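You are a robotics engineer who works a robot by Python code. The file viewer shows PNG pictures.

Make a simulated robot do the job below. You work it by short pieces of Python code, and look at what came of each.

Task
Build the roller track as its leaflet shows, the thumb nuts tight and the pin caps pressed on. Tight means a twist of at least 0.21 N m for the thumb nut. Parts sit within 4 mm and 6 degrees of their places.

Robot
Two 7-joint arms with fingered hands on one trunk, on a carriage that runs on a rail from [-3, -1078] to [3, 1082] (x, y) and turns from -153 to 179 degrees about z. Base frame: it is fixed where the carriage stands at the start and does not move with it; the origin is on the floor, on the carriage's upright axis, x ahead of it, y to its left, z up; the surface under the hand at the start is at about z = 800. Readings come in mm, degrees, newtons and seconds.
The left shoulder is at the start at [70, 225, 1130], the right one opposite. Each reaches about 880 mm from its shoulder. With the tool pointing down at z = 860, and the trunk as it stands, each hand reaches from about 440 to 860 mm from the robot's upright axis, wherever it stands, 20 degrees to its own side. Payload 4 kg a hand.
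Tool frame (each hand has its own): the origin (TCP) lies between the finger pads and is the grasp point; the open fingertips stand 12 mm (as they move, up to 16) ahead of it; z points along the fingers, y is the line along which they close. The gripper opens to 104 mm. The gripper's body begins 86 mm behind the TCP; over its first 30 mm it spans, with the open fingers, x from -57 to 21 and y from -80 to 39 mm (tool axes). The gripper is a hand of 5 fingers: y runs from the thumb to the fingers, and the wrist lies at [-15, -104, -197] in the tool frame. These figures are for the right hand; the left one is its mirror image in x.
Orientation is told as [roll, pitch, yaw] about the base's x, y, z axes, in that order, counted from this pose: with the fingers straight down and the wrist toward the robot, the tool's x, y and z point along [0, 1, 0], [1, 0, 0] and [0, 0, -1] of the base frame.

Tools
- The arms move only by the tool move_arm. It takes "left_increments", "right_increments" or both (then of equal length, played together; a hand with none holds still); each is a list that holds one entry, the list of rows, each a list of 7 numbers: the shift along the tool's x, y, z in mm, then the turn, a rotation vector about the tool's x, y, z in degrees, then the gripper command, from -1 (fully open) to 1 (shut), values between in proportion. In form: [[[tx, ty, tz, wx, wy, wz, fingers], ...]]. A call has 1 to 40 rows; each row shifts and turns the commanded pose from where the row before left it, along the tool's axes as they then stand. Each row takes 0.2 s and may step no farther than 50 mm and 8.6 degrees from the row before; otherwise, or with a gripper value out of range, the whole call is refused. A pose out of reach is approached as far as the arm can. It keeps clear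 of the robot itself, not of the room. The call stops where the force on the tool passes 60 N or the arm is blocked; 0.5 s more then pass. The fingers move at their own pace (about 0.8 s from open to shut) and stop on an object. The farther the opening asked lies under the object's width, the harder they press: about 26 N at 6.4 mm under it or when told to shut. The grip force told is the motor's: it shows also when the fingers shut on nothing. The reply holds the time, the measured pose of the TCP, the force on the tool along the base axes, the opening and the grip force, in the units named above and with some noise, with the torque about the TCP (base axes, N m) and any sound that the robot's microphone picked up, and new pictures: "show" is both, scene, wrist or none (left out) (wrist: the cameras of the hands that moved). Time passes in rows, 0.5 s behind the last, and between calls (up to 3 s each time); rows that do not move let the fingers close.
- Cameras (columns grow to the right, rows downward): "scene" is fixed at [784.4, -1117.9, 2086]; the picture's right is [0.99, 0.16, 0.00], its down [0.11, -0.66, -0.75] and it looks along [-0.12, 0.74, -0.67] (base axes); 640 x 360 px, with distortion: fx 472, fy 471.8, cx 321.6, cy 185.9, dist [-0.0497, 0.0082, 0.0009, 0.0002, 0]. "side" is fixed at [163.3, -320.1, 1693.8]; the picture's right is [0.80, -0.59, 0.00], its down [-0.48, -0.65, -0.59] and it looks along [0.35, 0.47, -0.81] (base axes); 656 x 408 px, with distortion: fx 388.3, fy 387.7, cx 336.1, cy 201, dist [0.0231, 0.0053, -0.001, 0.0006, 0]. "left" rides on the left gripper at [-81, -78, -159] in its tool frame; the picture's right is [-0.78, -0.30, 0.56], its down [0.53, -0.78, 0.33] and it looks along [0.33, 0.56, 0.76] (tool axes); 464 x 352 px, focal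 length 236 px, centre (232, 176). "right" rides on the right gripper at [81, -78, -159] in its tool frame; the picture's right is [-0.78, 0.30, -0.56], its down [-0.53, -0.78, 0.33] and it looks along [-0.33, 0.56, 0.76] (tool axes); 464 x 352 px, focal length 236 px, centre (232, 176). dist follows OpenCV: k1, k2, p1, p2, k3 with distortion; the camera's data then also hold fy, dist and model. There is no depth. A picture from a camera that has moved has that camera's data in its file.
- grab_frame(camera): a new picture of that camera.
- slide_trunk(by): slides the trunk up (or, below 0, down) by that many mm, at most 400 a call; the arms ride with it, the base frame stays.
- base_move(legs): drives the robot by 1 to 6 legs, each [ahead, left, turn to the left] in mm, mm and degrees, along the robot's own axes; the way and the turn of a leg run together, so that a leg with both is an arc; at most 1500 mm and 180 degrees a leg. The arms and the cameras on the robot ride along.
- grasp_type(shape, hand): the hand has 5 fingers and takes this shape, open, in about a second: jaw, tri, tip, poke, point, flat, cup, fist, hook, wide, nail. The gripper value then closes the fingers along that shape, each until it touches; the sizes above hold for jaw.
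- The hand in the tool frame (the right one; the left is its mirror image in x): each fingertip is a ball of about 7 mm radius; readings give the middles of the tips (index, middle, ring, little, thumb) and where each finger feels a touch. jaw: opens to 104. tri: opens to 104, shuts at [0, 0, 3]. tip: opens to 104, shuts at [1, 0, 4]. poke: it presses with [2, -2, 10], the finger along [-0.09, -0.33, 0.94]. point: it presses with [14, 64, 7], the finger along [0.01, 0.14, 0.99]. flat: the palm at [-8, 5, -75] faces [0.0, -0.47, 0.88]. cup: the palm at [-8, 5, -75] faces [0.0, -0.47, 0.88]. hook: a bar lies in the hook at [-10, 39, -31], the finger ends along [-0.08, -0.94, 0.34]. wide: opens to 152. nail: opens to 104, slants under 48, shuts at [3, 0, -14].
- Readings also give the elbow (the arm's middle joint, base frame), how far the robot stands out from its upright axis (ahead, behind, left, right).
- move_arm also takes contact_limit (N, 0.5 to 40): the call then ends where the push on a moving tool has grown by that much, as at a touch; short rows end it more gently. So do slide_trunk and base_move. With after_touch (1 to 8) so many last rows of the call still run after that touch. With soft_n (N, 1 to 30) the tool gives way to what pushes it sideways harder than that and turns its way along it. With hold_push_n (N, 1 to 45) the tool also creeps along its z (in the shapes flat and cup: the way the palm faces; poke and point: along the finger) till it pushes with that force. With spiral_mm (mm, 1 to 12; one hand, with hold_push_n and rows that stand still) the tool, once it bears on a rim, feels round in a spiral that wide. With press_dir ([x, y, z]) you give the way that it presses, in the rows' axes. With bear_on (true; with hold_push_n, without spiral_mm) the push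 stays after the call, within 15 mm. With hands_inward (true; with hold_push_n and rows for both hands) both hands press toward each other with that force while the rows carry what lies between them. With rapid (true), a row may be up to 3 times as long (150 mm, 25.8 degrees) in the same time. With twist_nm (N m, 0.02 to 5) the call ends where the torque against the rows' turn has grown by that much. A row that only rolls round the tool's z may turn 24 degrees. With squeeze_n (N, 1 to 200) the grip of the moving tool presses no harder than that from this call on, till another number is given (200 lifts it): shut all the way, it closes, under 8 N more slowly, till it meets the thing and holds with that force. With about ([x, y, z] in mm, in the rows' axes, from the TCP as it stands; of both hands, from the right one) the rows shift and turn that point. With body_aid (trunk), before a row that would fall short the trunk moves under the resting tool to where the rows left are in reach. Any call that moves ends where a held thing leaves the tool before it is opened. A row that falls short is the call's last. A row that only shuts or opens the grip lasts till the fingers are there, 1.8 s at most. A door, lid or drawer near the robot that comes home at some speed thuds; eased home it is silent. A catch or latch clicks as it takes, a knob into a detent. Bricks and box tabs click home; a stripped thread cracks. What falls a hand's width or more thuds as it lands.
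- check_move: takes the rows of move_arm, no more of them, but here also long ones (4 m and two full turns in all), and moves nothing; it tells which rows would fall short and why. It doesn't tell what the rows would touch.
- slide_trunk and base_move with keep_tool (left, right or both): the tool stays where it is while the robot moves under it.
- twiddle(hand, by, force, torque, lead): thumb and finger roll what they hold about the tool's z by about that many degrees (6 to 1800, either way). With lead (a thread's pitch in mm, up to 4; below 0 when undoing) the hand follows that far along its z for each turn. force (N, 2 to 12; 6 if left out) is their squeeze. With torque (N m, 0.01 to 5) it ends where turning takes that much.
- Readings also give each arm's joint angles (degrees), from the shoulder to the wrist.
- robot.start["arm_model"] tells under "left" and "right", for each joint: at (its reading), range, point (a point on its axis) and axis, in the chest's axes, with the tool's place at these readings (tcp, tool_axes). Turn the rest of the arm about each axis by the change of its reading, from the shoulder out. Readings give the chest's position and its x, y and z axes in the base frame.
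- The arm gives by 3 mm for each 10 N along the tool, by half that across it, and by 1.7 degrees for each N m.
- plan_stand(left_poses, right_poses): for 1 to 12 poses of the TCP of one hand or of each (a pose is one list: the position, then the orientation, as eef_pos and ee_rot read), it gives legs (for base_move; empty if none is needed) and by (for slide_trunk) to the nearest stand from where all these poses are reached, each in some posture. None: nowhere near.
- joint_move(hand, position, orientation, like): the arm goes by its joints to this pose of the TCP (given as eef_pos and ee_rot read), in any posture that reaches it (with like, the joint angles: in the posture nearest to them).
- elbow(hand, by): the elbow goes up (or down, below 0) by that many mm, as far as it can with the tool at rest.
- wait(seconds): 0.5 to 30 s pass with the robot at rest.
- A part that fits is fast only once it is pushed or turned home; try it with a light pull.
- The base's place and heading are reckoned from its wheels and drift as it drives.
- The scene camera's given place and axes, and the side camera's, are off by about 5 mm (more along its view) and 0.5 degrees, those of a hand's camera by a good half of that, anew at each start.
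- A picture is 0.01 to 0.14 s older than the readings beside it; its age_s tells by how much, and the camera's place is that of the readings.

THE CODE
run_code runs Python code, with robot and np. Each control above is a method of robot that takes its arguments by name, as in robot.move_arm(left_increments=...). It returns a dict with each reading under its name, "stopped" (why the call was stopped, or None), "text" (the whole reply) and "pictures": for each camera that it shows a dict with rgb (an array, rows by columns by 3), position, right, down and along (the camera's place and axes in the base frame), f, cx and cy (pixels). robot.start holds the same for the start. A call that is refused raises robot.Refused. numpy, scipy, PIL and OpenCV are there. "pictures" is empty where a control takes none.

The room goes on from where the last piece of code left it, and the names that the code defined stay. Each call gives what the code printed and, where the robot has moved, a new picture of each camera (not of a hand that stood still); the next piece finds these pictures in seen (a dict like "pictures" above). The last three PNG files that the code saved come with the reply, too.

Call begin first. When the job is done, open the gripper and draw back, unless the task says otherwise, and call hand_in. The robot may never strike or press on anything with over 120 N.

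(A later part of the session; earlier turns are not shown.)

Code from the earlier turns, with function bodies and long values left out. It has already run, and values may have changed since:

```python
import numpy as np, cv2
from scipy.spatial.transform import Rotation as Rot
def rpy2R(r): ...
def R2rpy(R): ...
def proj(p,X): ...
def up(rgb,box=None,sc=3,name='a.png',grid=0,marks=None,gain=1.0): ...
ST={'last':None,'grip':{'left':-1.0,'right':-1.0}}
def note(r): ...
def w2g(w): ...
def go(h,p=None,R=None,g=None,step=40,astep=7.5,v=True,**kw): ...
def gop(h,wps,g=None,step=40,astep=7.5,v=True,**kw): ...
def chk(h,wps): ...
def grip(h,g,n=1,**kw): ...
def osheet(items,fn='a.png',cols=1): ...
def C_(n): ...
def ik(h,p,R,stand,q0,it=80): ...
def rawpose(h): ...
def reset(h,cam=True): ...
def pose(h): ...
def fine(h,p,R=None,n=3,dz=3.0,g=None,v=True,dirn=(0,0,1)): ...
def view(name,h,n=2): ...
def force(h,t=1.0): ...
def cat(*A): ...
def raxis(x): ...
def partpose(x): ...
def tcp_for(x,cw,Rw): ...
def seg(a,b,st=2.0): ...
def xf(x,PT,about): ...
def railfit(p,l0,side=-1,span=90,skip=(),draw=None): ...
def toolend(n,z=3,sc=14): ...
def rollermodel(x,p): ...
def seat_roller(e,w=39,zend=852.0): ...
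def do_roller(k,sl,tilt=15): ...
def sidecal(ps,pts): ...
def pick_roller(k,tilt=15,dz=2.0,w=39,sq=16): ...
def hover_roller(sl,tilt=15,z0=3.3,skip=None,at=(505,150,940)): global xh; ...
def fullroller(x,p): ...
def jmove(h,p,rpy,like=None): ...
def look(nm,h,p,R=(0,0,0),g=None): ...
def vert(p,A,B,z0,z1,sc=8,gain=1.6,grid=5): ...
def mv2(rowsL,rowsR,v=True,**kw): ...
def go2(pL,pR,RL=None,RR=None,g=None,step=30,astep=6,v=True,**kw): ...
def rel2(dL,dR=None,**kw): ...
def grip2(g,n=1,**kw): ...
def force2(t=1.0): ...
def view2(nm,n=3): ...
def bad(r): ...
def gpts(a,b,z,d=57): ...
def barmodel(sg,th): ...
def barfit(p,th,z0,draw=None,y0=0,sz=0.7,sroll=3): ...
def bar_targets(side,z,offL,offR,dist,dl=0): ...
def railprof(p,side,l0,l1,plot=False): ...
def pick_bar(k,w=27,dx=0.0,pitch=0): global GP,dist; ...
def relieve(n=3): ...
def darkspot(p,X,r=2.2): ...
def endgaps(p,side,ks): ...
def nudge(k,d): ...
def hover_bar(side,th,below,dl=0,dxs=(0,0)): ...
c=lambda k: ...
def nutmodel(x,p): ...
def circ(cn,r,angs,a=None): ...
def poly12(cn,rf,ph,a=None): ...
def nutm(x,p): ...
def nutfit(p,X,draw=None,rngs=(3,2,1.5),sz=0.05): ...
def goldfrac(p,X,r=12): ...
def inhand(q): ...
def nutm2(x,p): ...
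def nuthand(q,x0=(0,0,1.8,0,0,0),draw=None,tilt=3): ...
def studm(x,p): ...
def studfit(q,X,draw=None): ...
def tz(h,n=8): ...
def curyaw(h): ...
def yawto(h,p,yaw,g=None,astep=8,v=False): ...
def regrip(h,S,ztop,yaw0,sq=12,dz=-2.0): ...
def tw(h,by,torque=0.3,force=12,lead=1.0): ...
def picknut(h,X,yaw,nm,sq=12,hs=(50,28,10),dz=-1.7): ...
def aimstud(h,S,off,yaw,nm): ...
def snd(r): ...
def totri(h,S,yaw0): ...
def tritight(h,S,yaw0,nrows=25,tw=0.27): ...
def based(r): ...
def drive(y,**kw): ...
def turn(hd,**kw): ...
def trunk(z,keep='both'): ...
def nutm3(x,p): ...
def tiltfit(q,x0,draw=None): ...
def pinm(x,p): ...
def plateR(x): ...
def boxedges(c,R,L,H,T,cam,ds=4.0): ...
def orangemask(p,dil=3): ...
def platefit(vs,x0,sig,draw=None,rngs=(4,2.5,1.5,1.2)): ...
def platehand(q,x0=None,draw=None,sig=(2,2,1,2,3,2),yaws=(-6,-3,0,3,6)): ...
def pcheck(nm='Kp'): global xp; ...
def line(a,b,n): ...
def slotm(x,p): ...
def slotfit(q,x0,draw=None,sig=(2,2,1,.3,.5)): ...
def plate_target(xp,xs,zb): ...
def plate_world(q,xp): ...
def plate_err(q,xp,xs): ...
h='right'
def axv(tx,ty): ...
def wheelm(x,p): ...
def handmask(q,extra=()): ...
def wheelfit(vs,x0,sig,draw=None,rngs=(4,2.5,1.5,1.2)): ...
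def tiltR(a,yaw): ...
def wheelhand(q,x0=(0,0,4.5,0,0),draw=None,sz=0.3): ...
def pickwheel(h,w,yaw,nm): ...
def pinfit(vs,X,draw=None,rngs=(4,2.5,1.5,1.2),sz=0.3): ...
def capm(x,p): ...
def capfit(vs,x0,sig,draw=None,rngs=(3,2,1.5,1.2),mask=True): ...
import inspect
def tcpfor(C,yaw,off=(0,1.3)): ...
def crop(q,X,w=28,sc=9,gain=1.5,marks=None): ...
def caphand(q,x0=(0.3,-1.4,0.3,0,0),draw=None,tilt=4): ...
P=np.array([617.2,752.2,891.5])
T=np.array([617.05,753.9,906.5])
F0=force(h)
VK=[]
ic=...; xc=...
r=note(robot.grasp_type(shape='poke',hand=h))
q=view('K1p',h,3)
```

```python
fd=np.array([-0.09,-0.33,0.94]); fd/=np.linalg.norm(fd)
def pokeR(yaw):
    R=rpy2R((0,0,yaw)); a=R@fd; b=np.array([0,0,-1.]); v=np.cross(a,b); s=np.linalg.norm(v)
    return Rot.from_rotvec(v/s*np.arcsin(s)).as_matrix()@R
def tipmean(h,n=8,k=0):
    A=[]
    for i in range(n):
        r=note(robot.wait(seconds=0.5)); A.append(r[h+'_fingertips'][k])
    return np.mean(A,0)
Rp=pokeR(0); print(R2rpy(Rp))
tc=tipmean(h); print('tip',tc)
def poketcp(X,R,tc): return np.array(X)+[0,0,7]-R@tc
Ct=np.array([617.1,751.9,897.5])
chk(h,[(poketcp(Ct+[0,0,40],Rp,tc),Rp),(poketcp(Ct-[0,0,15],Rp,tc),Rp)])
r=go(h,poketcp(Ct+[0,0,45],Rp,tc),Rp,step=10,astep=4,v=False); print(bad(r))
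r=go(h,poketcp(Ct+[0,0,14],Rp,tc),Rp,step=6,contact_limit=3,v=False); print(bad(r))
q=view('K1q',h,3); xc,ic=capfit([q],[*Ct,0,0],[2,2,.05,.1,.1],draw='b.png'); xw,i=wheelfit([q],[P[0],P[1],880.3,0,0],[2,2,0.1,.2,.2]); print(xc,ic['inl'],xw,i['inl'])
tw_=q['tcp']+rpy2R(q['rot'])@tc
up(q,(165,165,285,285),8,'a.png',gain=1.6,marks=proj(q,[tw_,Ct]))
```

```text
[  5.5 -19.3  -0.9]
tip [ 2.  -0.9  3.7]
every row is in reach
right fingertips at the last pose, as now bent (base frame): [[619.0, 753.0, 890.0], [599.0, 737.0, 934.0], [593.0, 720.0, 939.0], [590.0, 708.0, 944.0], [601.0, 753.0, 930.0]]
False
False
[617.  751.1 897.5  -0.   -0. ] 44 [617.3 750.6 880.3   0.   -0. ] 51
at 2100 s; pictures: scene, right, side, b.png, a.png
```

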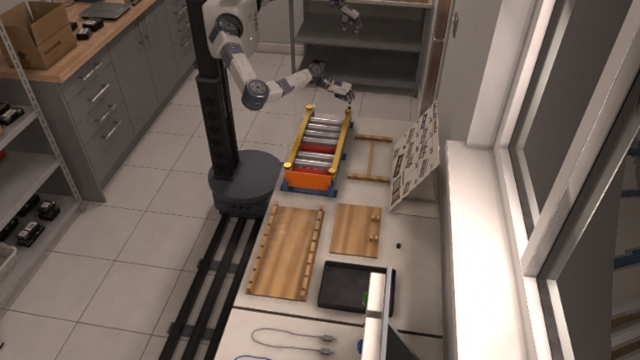

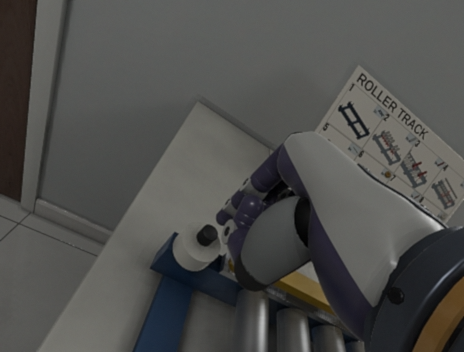

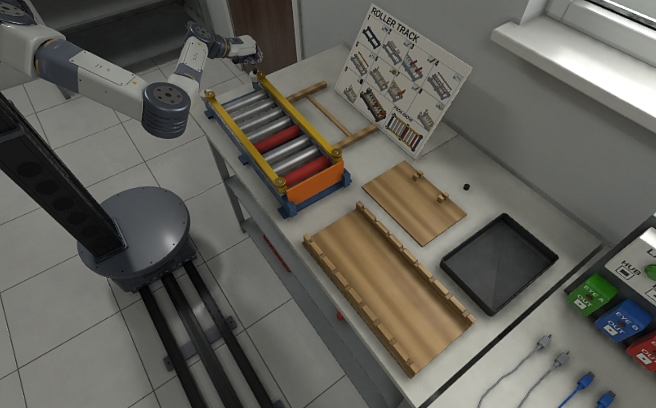

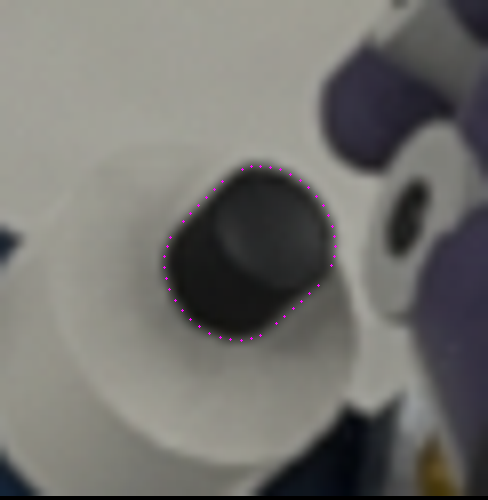

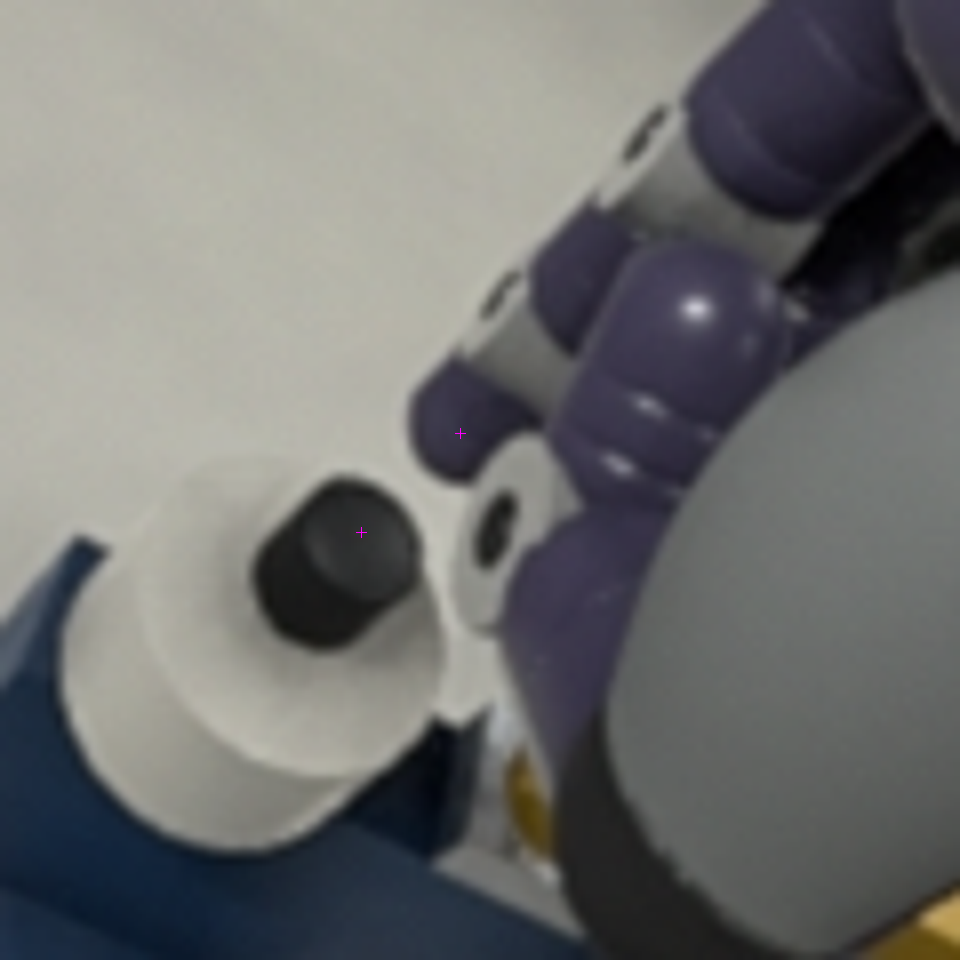

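```python
tc=np.array([2.3,0.1,3.5]); Ct=np.array([617.0,751.3,897.5])
def tipbot(h): p,R=rawpose(h); return p+R@tc-[0,0,7]
r=fine(h,poketcp(Ct+[0,0,4],Rp,tc),Rp)
F0=force(h)
r=go(h,poketcp(Ct-[0,0,3],Rp,tc),Rp,step=0.8,contact_limit=2.0,v=False); print(bool(r['stopped']),tipbot(h),force(h)-F0,r.get(h+'_touch'),snd(r))
def pressstep(h,d):
    v=Rp.T@np.array([0,0,-d]); r=note(robot.move_arm(**{h+'_increments':[[[*map(float,v),0,0,0,-1],[0,0,0,0,0,0,-1],[0,0,0,0,0,0,-1]]]}))
    F=np.array(r[h+'_mean force'])-F0
    print('tip',tipbot(h),'F',F,'finger',r[h+'_fingertips'][0],'touch',(r.get(h+'_touch') or [None])[0],snd(r),r['stopped']); return r,F
for k in range(14):
    r,F=pressstep(h,1.0)
    if F[2]>22 or snd(r) or r['stopped']: break
reset(h)
q=view('K1r',h,3); up(q,(165,165,285,285),8,'a.png',gain=1.6)
```

```text
fine right est [615.6 748.5 911.5] [5.62, -19.27, -0.97] F [-0.9, -0.6, -0.1] w 0.1
False [617.7 751.  894.2] [ 0.1 -0.3  0.9] [[1.7, -1.2, 8.7], None, None, None, None] []
tip [617.8 751.4 895.9] F [0.5 0.3 1.3] finger [1.7, 0.9, 2.8] touch [2.2, -1.1, 8.6] [] None
tip [617.5 751.5 895.6] F [ 0.3 -0.2  2.5] finger [2.0, 2.0, 4.0] touch [1.7, 0.9, 9.2] [] None
tip [617.  749.8 895.6] F [1.5 0.1 3.7] finger [2.0, 2.0, 4.0] touch [2.3, 1.3, 10.3] [] None
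tip [617.4 749.4 895.3] F [1.6 0.1 5.2] finger [2.7, 1.5, 2.4] touch [1.7, 1.0, 9.8] [] None
tip [617.5 749.3 895.2] F [ 2.2 -0.   6.4] finger [1.8, -0.2, 3.0] touch [2.2, 1.0, 9.0] [] None
tip [619.1 750.8 894.2] F [ 1.6 -0.3  7.4] finger [1.8, -0.2, 3.0] touch [2.3, 0.7, 9.2] [] None
tip [618.9 750.8 894.2] F [ 1.7 -0.3  7.9] finger [1.8, -0.2, 3.0] touch [2.2, 1.5, 8.6] [] None
tip [619.3 751.1 894.4] F [ 0.6 -0.5 10.8] finger [2.3, 0.8, 3.1] touch [2.1, 2.3, 9.2] [] None
tip [618.6 751.3 894.2] F [ 0.6 -0.8 11.4] finger [2.1, 2.3, 4.7] touch [1.2, 2.7, 10.5] [] None
tip [619.3 750.8 894.2] F [ 0.9 -2.1 13.5] finger [2.2, 0.9, 3.3] touch [3.9, 2.3, 9.1] [] None
tip [619.3 751.3 893.9] F [ 1.  -1.6 14. ] finger [2.0, 2.3, 3.5] touch [1.9, 1.6, 8.4] [] None
tip [618.4 751.6 894.3] F [ 2.7 -0.9 14.1] finger [2.4, 1.3, 1.7] touch [1.9, 1.1, 9.4] [] None
tip [618.9 751.4 894.2] F [ 2.6 -0.4 15.4] finger [2.8, -0.3, 3.6] touch [1.9, 1.3, 8.0] [] None
tip [618.7 751.5 894. ] F [ 3.  -0.6 17.4] finger [2.8, -0.3, 3.6] touch [2.2, -0.2, 8.1] [] None
at 2119 s; pictures: scene, right, side, a.png
```

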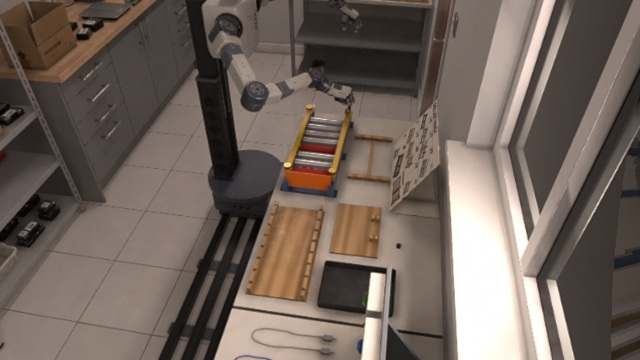

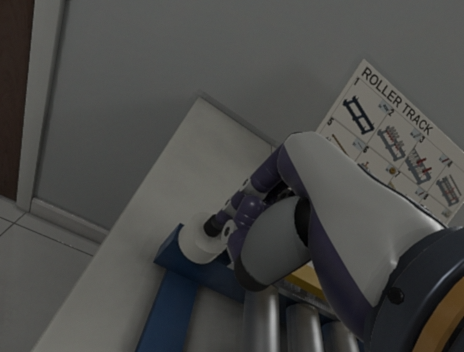

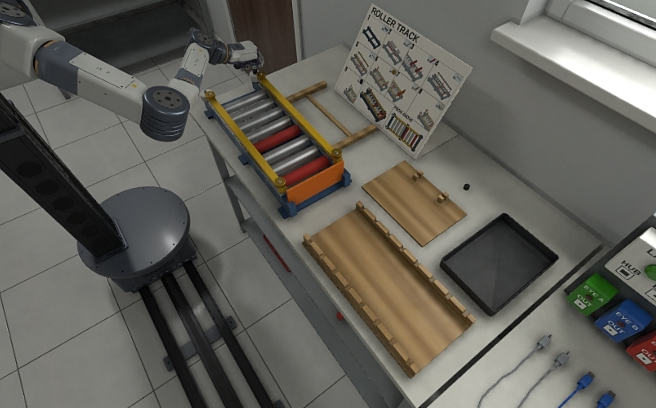

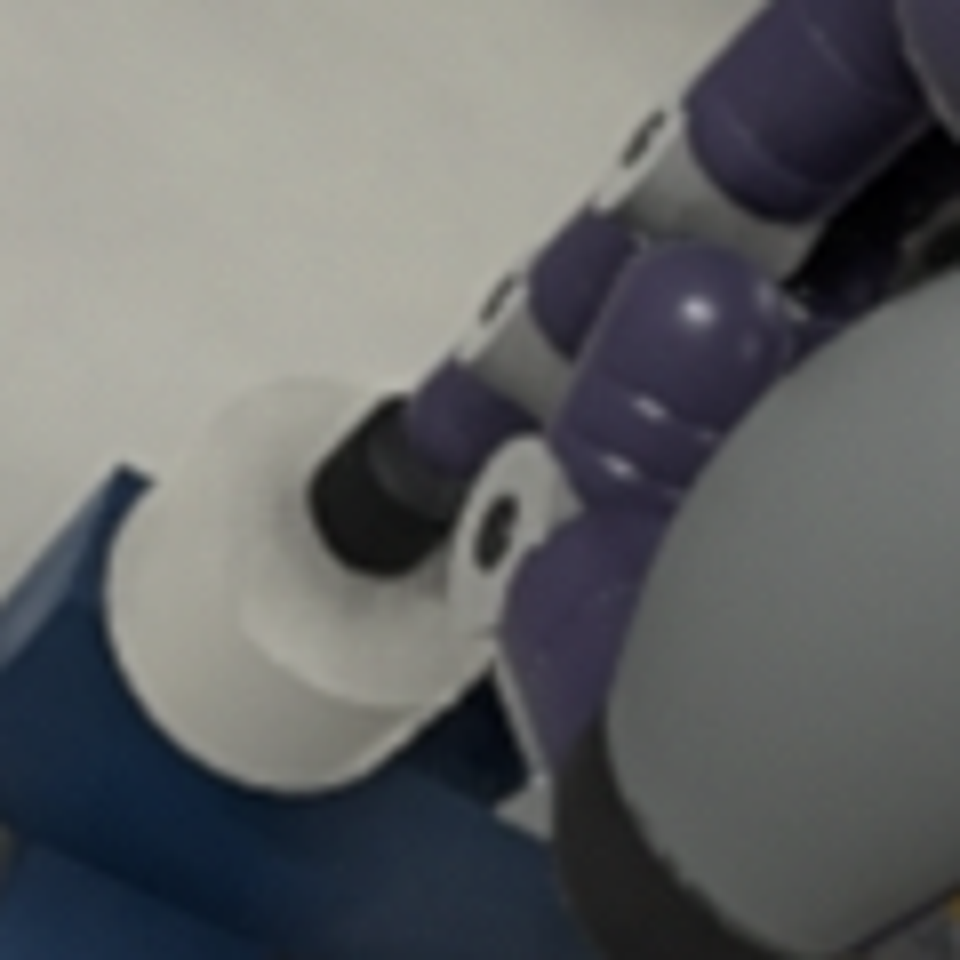

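```python
def capz(q,P=P,z0=896,draw=None):
    xw,i=wheelfit([q],[P[0],P[1],880.3,0,0],[3,3,0.05,.2,.2]); xc,ic=capfit([q],[xw[0],xw[1],z0,0,0],[.05,.05,3,.1,.1],draw=draw)
    return xw[:2],i['inl'],round(xc[2],1),ic['inl'],ic['med']
print(capz(C_('K1q'),z0=897.5),capz(q,z0=895.5))
for k in range(16):
    r,F=pressstep(h,1.0)
    if F[2]>34 or snd(r) or r['stopped']: break
reset(h)
q=view('K1s',h,3); up(q,(165,165,285,285),8,'a.png',gain=1.6); print(capz(q,z0=894,draw='b.png'))
```

```text
(array([617.3, 750.6]), 51, np.float64(896.9), 44, 0.16) (array([615.8, 752.5]), 48, np.float64(896.1), 27, 0.26)
tip [618.9 751.6 894. ] F [ 1.9 -1.7 18.1] finger [2.8, -0.3, 3.6] touch [2.0, -0.6, 7.6] [] None
tip [618.1 751.7 894.2] F [ 1.5 -2.  19.4] finger [2.2, 0.7, 2.6] touch [1.6, 1.2, 8.6] [] None
tip [619.3 751.  894.6] F [ 1.3 -0.8 20.8] finger [2.2, 0.7, 2.6] touch [1.8, 1.5, 9.5] [] None
tip [619.6 751.  894.3] F [ 2.6 -1.5 20.8] finger [1.5, 0.5, 2.7] touch [2.3, 0.3, 6.6] [] None
tip [619.4 751.1 894.4] F [ 3.5 -1.9 22.6] finger [1.7, 0.8, 3.4] touch [2.1, -0.4, 8.0] [] None
tip [619.1 751.2 894.4] F [ 2.2 -2.5 23.7] finger [1.7, 0.8, 3.4] touch [2.2, -0.2, 8.5] [] None
tip [619.7 751.  894.3] F [ 1.6 -1.  25.5] finger [2.1, 0.5, 2.9] touch [1.6, -0.6, 7.4] [] None
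tip [619.3 751.1 894.3] F [ 1.7 -2.  26.9] finger [1.6, 1.1, 3.0] touch [2.2, 0.8, 7.6] [] None
tip [619.9 751.2 893.6] F [ 2.4 -2.4 28.1] finger [2.1, -0.3, 3.6] touch [2.3, -0.2, 6.0] [] None
tip [617.9 752.1 891.6] F [-0.2 -2.5 28.1] finger [1.9, 1.9, 4.0] touch [2.3, 0.6, 7.4] [] None
tip [618.3 752.1 891.5] F [-1.7 -2.2 29.4] finger [1.9, 1.9, 3.4] touch [1.8, 0.0, 7.3] [] None
tip [617.7 752.2 891.4] F [-3.4 -2.4 31.8] finger [1.9, 1.9, 3.8] touch [2.3, 1.0, 6.8] [] None
tip [617.8 752.3 891.3] F [-4.  -2.9 32.5] finger [2.4, 3.1, 3.7] touch [2.0, 1.6, 7.6] [] None
tip [618.  752.4 891.3] F [-4.5 -3.1 34.3] finger [1.8, 1.3, 3.6] touch [2.1, 1.3, 6.7] [] None
(array([616.4, 752.5]), 48, np.float64(896.0), 26, 0.32)
at 2132 s; pictures: scene, left, side, a.png, b.png
```

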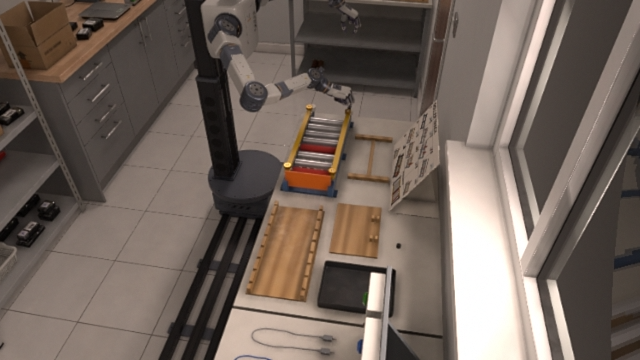

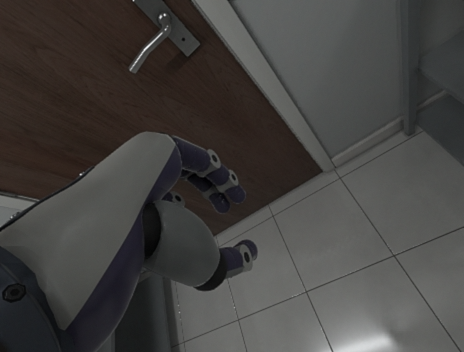

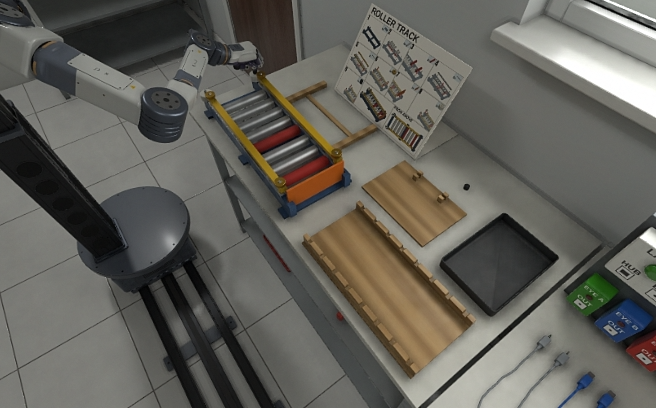

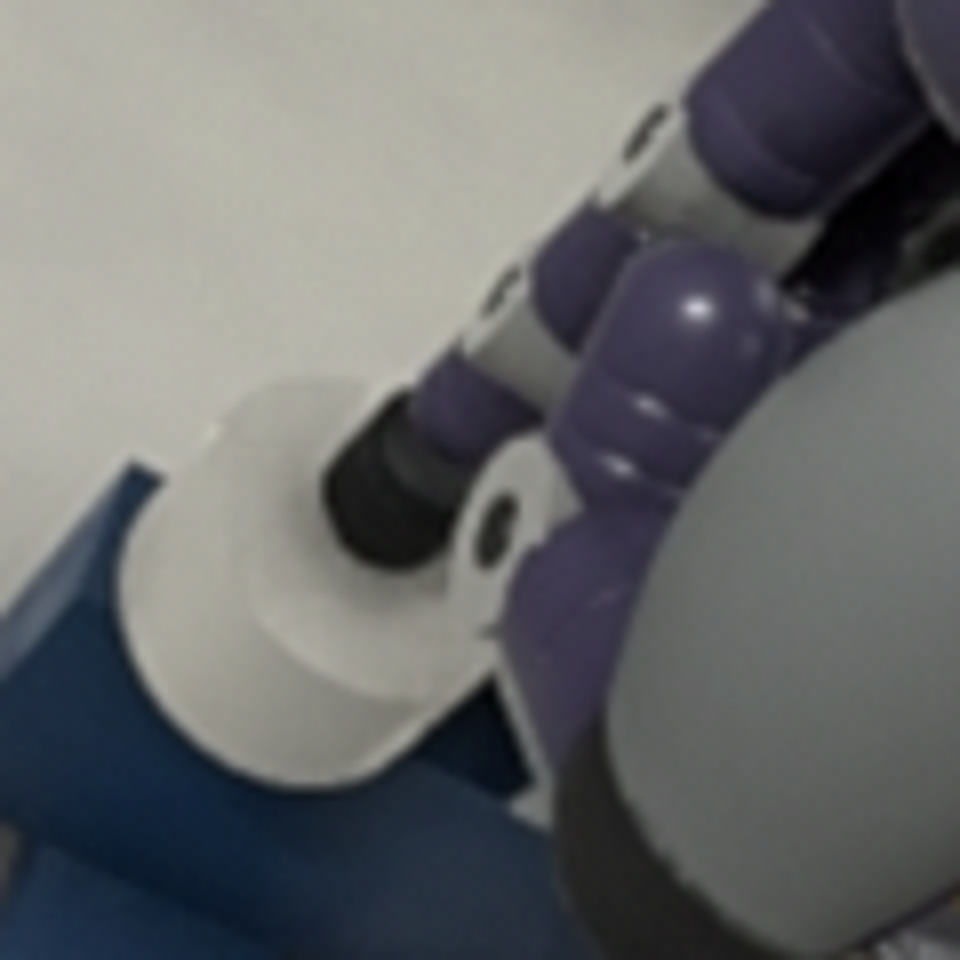

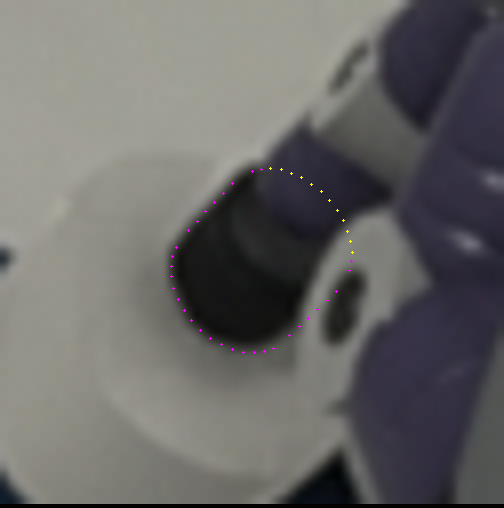

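```python
v=Rp.T@np.array([0,0,4.0])
r=note(robot.move_arm(**{h+'_increments':[[[*map(float,v),0,0,0,-1]]*12]})); reset(h); print(tipbot(h),r[h+'_force'],snd(r))
r=go(h,poketcp(np.array([617.1,751.9,897.5])+[0,0,14],Rp,np.array([2,-.9,3.7])),Rp,step=6,contact_limit=3,v=False)
q=view('K1t',h,5); print('before',capz(C_('K1q'),z0=897),'after',capz(q,z0=896,draw='b.png'))
osheet([crop(qq,[617,751.3,886],w=32,sc=9) for qq in (C_('K1q'),q)],'a.png',2)
```

```text
[617.4 748.  917.2] [-0.3, 0.4, -0.6] []
before (array([617.3, 750.6]), 51, np.float64(896.9), 44, 0.16) after (array([617. , 750.7]), 49, np.float64(896.4), 37, 0.29)
at 2136 s; pictures: scene, right, left, side, b.png, a.png
```

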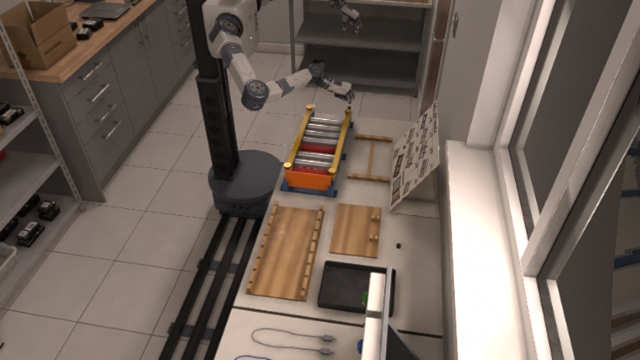

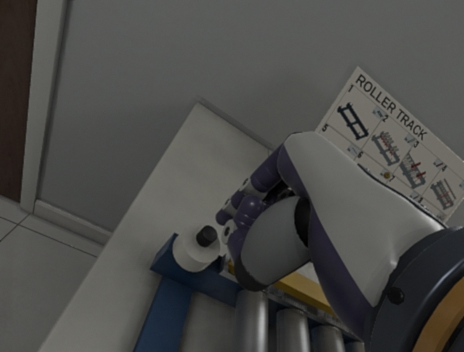

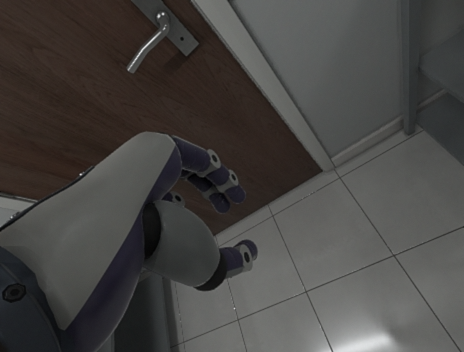

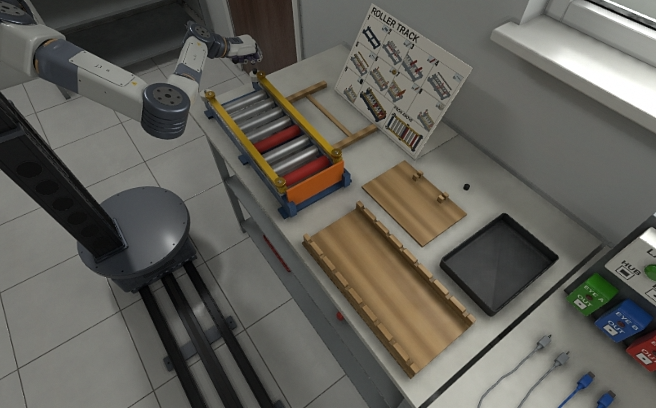

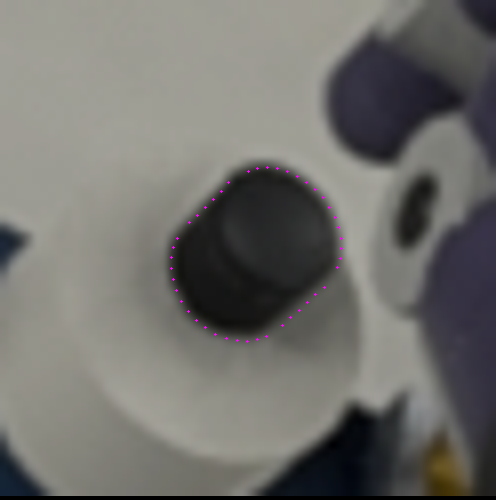

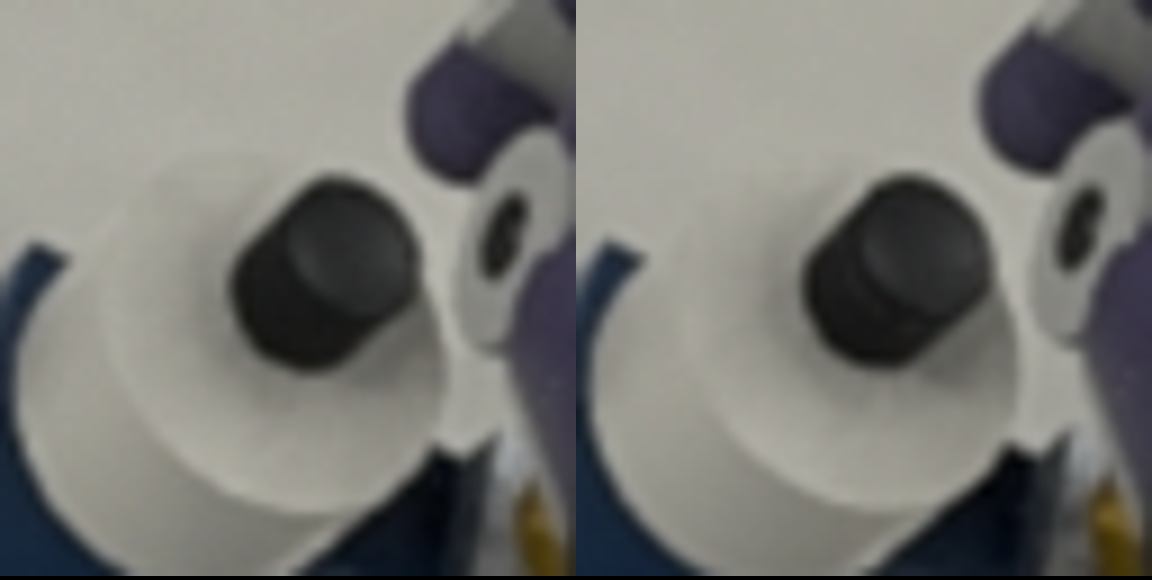

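```python
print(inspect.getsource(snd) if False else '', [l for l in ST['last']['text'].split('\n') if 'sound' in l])
r=go(h,(P[0],P[1],965),(0,0,0),step=10,astep=4,v=False)
r=note(robot.grasp_type(shape='tri',hand=h)); reset(h); ST['grip'][h]=-1
grip(h,w2g(28),2,v=False)
r=go(h,(617.0,752.0,915),(0,0,0),step=8,contact_limit=3,v=False)
q=view('K1u',h,4); res=capz(q,z0=897); print(res)
c=res[0]
r=go(h,(c[0]-0.5,c[1]+0.8,896.0),(0,0,0),step=3,contact_limit=3,v=False); print(bad(r))
q=view('K1v',h,4); print(capfit([inhand(q)],[0.5,-0.8,1,0,0],[2,2,0.3,.1,.1])[0])
F0=force(h)
r=grip(h,w2g(20),1,v=False); r=grip(h,1,2,squeeze_n=8); print(force(h)-F0)
q=view('K1w',h,4); up(q,(185,185,255,255),10,'a.png',gain=1.6)
```

```text
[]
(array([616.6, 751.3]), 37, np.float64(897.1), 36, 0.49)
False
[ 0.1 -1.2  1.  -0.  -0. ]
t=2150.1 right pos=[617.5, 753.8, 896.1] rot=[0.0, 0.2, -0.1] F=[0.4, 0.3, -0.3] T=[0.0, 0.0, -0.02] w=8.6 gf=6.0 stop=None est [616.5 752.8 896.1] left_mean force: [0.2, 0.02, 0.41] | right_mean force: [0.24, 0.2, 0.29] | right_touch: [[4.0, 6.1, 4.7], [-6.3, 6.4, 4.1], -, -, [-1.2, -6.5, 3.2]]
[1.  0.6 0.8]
at 2152 s; pictures: scene, right, side, a.png
```

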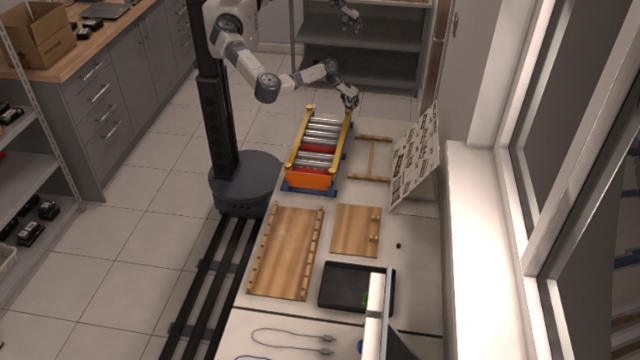

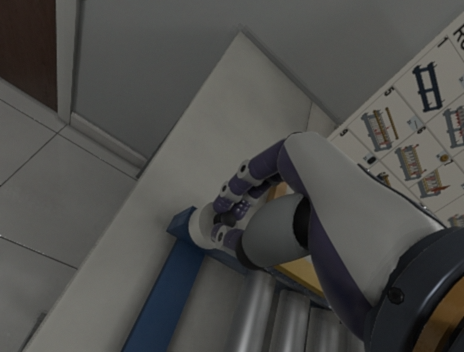

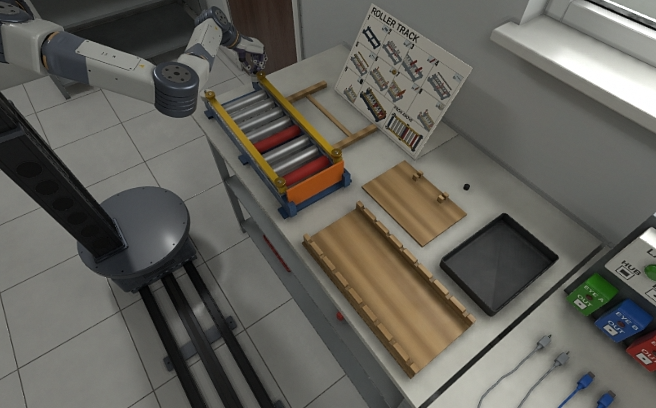

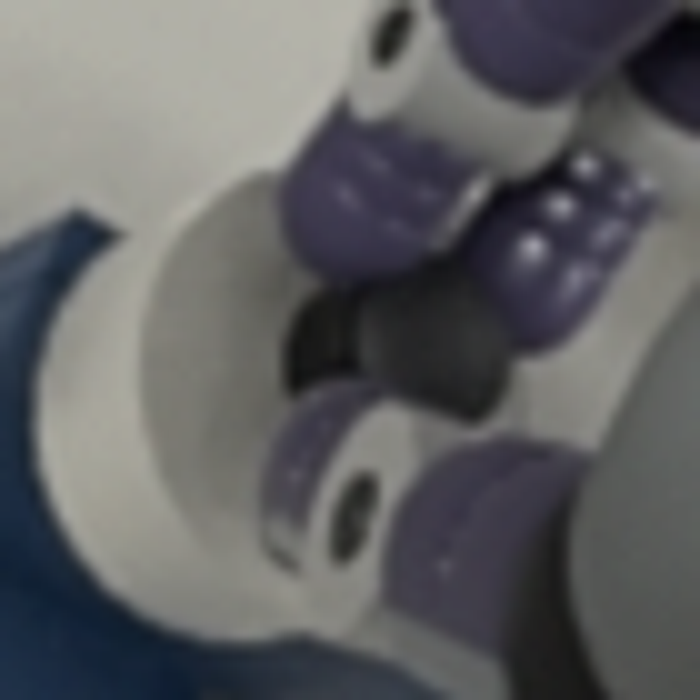

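```python
def pulltest(h,lim=3.0,n=8,d=0.7):
    F1=force(h); tot=0
    for k in range(n):
        r=note(robot.move_arm(**{h+'_increments':[[[0,0,-d,0,0,0,1],[0,0,0,0,0,0,1],[0,0,0,0,0,0,1],[0,0,0,0,0,0,1]]]})); tot+=d
        F=np.array(r[h+'_mean force'])-F1; print(round(tot,1),rawpose(h)[0],F,r[h+'_width'],snd(r))
        if F[2]<-lim: break
    return tot,F
tot,F=pulltest(h)
reset(h); q=view('K1x',h,4)
osheet([up(qq,(185,185,255,255),9,None,gain=1.6) for qq in (C_('K1w'),q)],'a.png',2)
```

```text
0.7 [617.6 753.7 896.1] [ 0.2 -0.4  0.2] 8.3 []
1.4 [617.3 753.5 896.2] [ 1.  -0.5 -1.7] 8.8 []
2.1 [617.3 753.6 896.3] [ 1.  -0.5 -1.9] 8.8 []
2.8 [616.6 753.7 898.5] [ 1.2 -0.6 -3. ] 8.8 []
3.5 [616.4 753.7 898.4] [ 2.  -0.3 -3.8] 9.9 []
at 2158 s; pictures: scene, side, a.png
```

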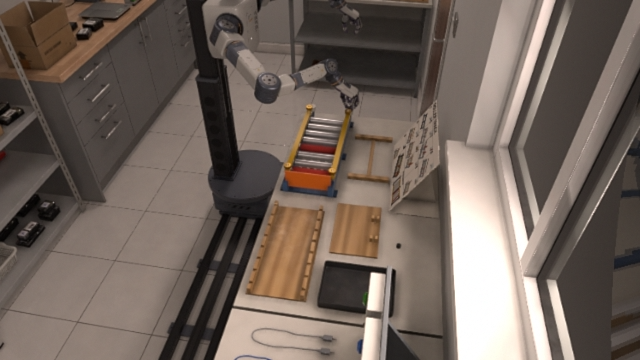

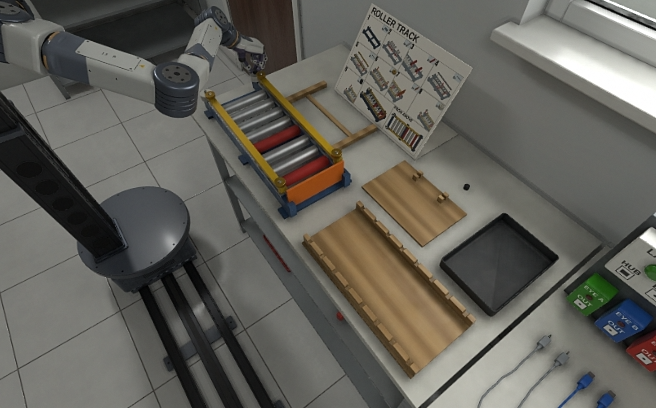

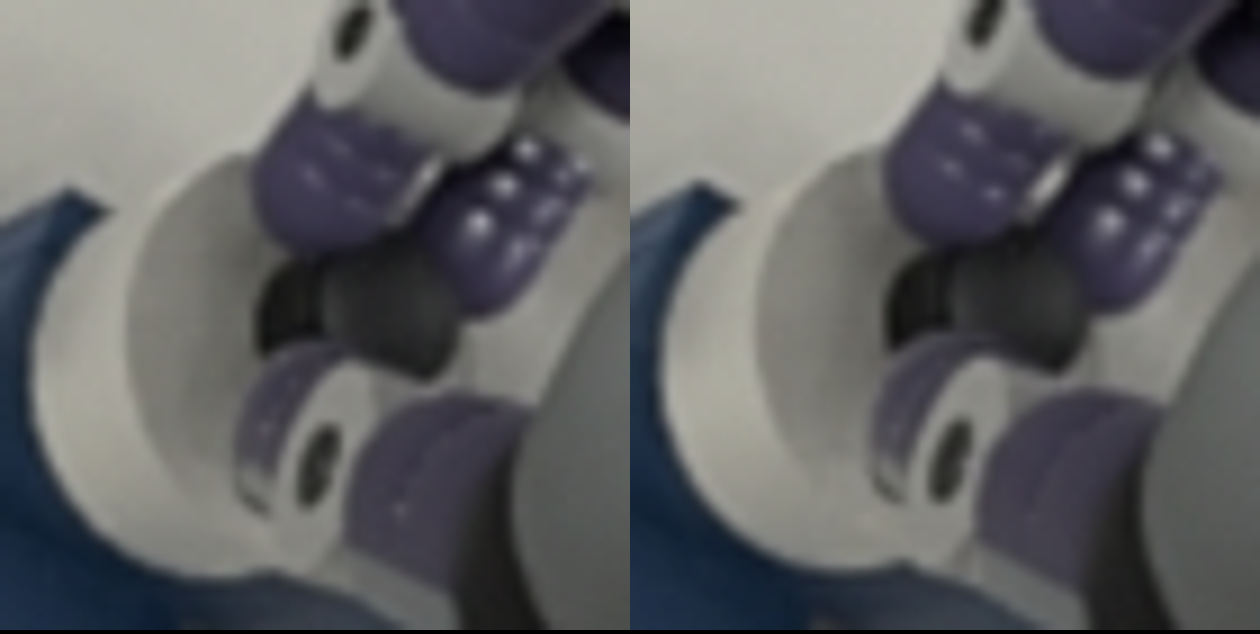

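```python
for k in range(6):
    F=force(h,1.5)-F0; print('F',F)
    if np.linalg.norm(F[:2])<0.6: break
    d=np.clip(0.3*F[:2],-0.6,0.6)
    note(robot.move_arm(**{h+'_increments':[[[float(d[1]),float(d[0]),0,0,0,0,1]]]}))
F=force(h,3)-F0; print('end',F,rawpose(h)[0])
reset(h); q=view('K1y',h,4)
osheet([up(qq,(185,185,255,255),9,None,gain=1.6) for qq in (C_('K1w'),q)],'a.png',2)
```

```text
F [ 2.6  0.7 -3.4]
F [ 0.2  1.4 -3.9]
F [-0.1  1.4 -4.2]
F [ 0.1  0.1 -3.1]
end [-0.3 -0.3 -3.4] [617.  754.4 898.2]
at 2168 s; pictures: scene, side, a.png
```

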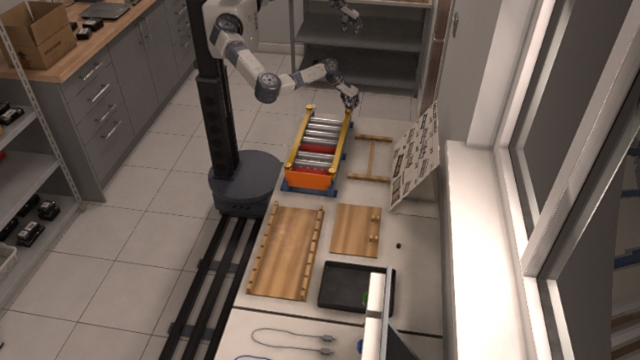

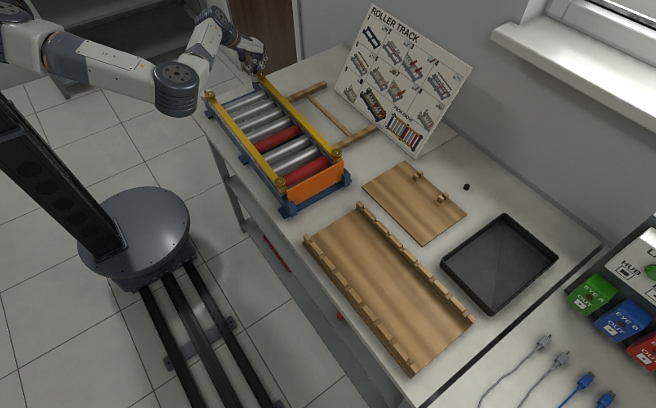

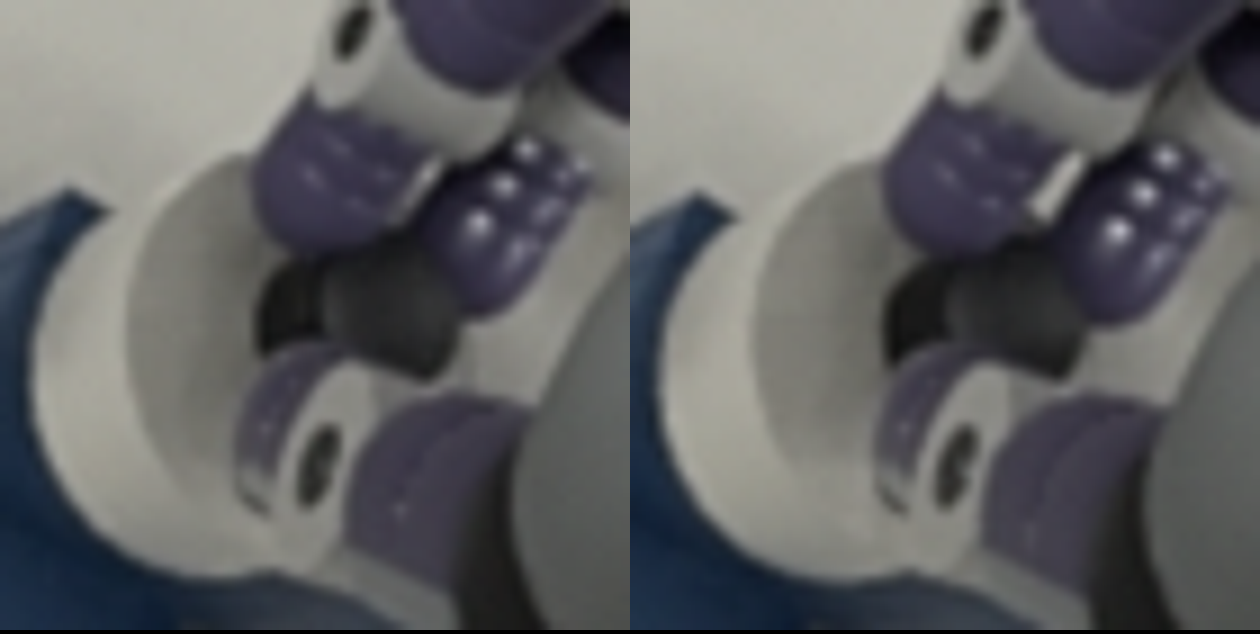

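```python
note(robot.move_arm(**{h+'_increments':[[[0,0,1.6,0,0,0,1]]*2]})); reset(h); print(force(h)-F0)
r=grip(h,w2g(16),2,v=False); r=grip(h,w2g(28),2,v=False); print(r[h+'_width'],r.get(h+'_touch'))
p=pose(h)[0]; r=go(h,(p[0],p[1],918),(0,0,0),step=4,contact_limit=3,v=False); print(bad(r))
q=view('K1z',h,4); print(capz(q,z0=897))
r=go(h,(p[0],p[1],1020),(0,0,0),step=25,v=False)
r=go(h,(560,630,1020),(0,0,0),step=30,v=False)
q0=r[h+'_joint angles']
for st in[(200,25,1100),(200,35,1100),(150,35,1100),(120,30,1100),(100,35,1120),(150,45,1120)]:
    out=[]
    for yw in(-10,0,15,30):
        a=[ik(h,(884,17,z),(0,0,yw),st,q0) for z in(812,900)]
        out.append((yw,round(max(b[1] for b in a),1),round(min(b[2] for b in a)),np.round(a[0][3]).tolist()))
    print(st,out)
```

```text
[-0.6 -0.2  0.4]
27.4 None
False
(array([617.9, 752.2]), 39, np.float64(897.2), 39, 0.44)
(200, 25, 1100) [(-10, np.float64(0.0), 42, [473.0, -77.0, 1020.0]), (0, np.float64(0.0), 41, [471.0, -84.0, 1019.0]), (15, np.float64(0.0), 36, [472.0, -81.0, 1019.0]), (30, np.float64(0.0), 23, [481.0, -55.0, 1026.0])]
(200, 35, 1100) [(-10, np.float64(0.0), 48, [482.0, -99.0, 1030.0]), (0, np.float64(0.0), 52, [478.0, -105.0, 1030.0]), (15, np.float64(0.0), 49, [477.0, -106.0, 1027.0]), (30, np.float64(0.0), 40, [483.0, -90.0, 1019.0])]
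(150, 35, 1100) [(-10, np.float64(0.0), 46, [492.0, -124.0, 1026.0]), (0, np.float64(0.0), 50, [489.0, -132.0, 1025.0]), (15, np.float64(0.0), 51, [487.0, -136.0, 1023.0]), (30, np.float64(0.0), 44, [490.0, -125.0, 1017.0])]
(120, 30, 1100) [(-10, np.float64(0.0), 45, [493.0, -125.0, 1019.0]), (0, np.float64(0.0), 48, [490.0, -135.0, 1018.0]), (15, np.float64(0.0), 45, [488.0, -140.0, 1017.0]), (30, np.float64(0.0), 38, [491.0, -129.0, 1015.0])]
(100, 35, 1120) [(-10, np.float64(0.0), 46, [502.0, -140.0, 1033.0]), (0, np.float64(0.0), 50, [498.0, -150.0, 1033.0]), (15, np.float64(0.0), 50, [496.0, -156.0, 1032.0]), (30, np.float64(0.0), 43, [497.0, -149.0, 1027.0])]
(150, 45, 1120) [(-10, np.float64(0.0), 50, [500.0, -128.0, 1066.0]), (0, np.float64(0.0), 55, [496.0, -135.0, 1069.0]), (15, np.float64(0.0), 58, [493.0, -139.0, 1068.0]), (30, np.float64(0.0), 51, [495.0, -132.0, 1055.0])]
at 2177 s; pictures: scene, right, side
```

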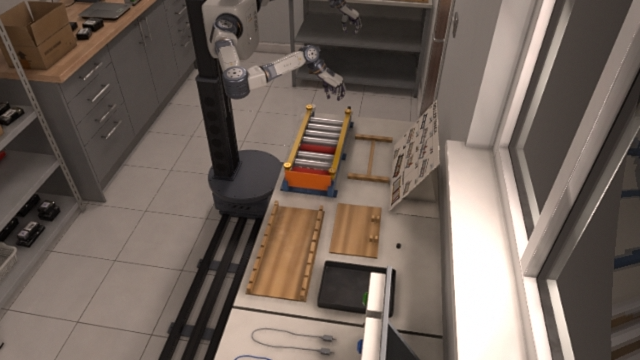

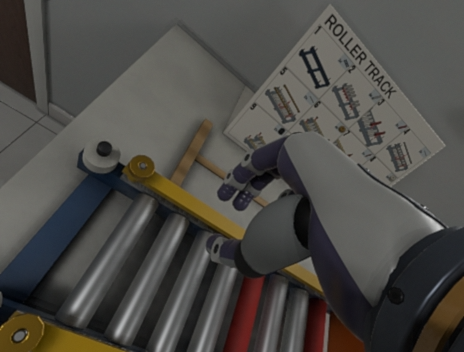

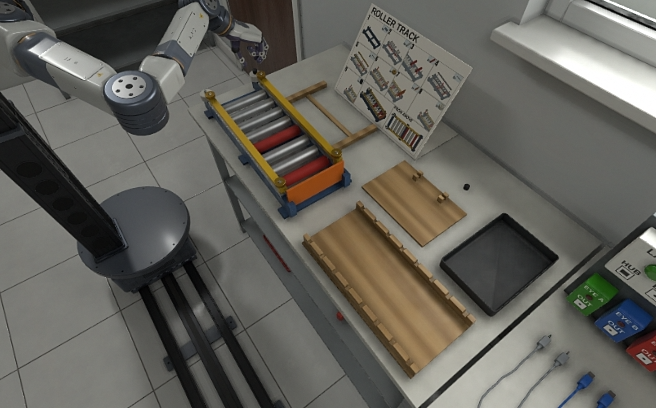

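```python
r=drive(200); r=turn(30); r=trunk(1120)
C=np.array([884.3,17.2,812.7]); yaw=0
chk(h,[((700,60,1020),(0,0,0)),((C[0],C[1],960),(0,0,0)),((C[0],C[1],810),(0,0,0))])
r=gop(h,[((700,60,1020),(0,0,0)),((C[0],C[1]-5,930),(0,0,0))],step=25,v=False); print(bad(r),r[h+'_joint angles'],r[h+'_elbow'])
q=view('C2h',h,3); x,i=capfit([q],[*C,0,0],[4,4,0.2,.1,.1],draw='b.png',mask=False,rngs=(5,3,2,1.5)); print(x,i['inl'],i['med'])
up(q,None,2.5,'a.png',marks=proj(q,[C]))
```

```text
base [2.2, 189.5, -0.6] chest z 1231.3 None | L [ 556.3  510.5 1041.6] [ 0.2 -0.1  0.7] | R [ 561.6 -112.  1019.2] [ 0.  -0.4  0.5] []
base [-0.6, 184.4, 30.5] chest z 1231.3 None | L [ 313.   749.5 1042.5] [ 0.1 -0.  31.3] | R [ 635.1  217.3 1019. ] [-0.  -0.3 31.1] []
base [-0.6, 184.4, 30.5] chest z 1118.8 None | L [ 312.8  750.5 1043. ] [ 0.1 -0.  31.4] | R [ 634.8  219.1 1019.3] [ 0.  -0.3 31.1] []
every row is in reach
right fingertips at the last pose, as now bent (base frame): [[905.0, 25.0, 806.0], [905.0, 7.0, 806.0], [878.0, -9.0, 865.0], [877.0, -20.0, 872.0], [862.0, 16.0, 807.0]]
False [77.1, 58.2, -63.5, 54.5, 59.8, -64.6, 26.3] [481.2, -114.5, 1084.0]
[885.2  17.4 812.7  -0.    0. ] 44 0.14
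at 2190 s; pictures: scene, right, left, side, b.png, a.png
```

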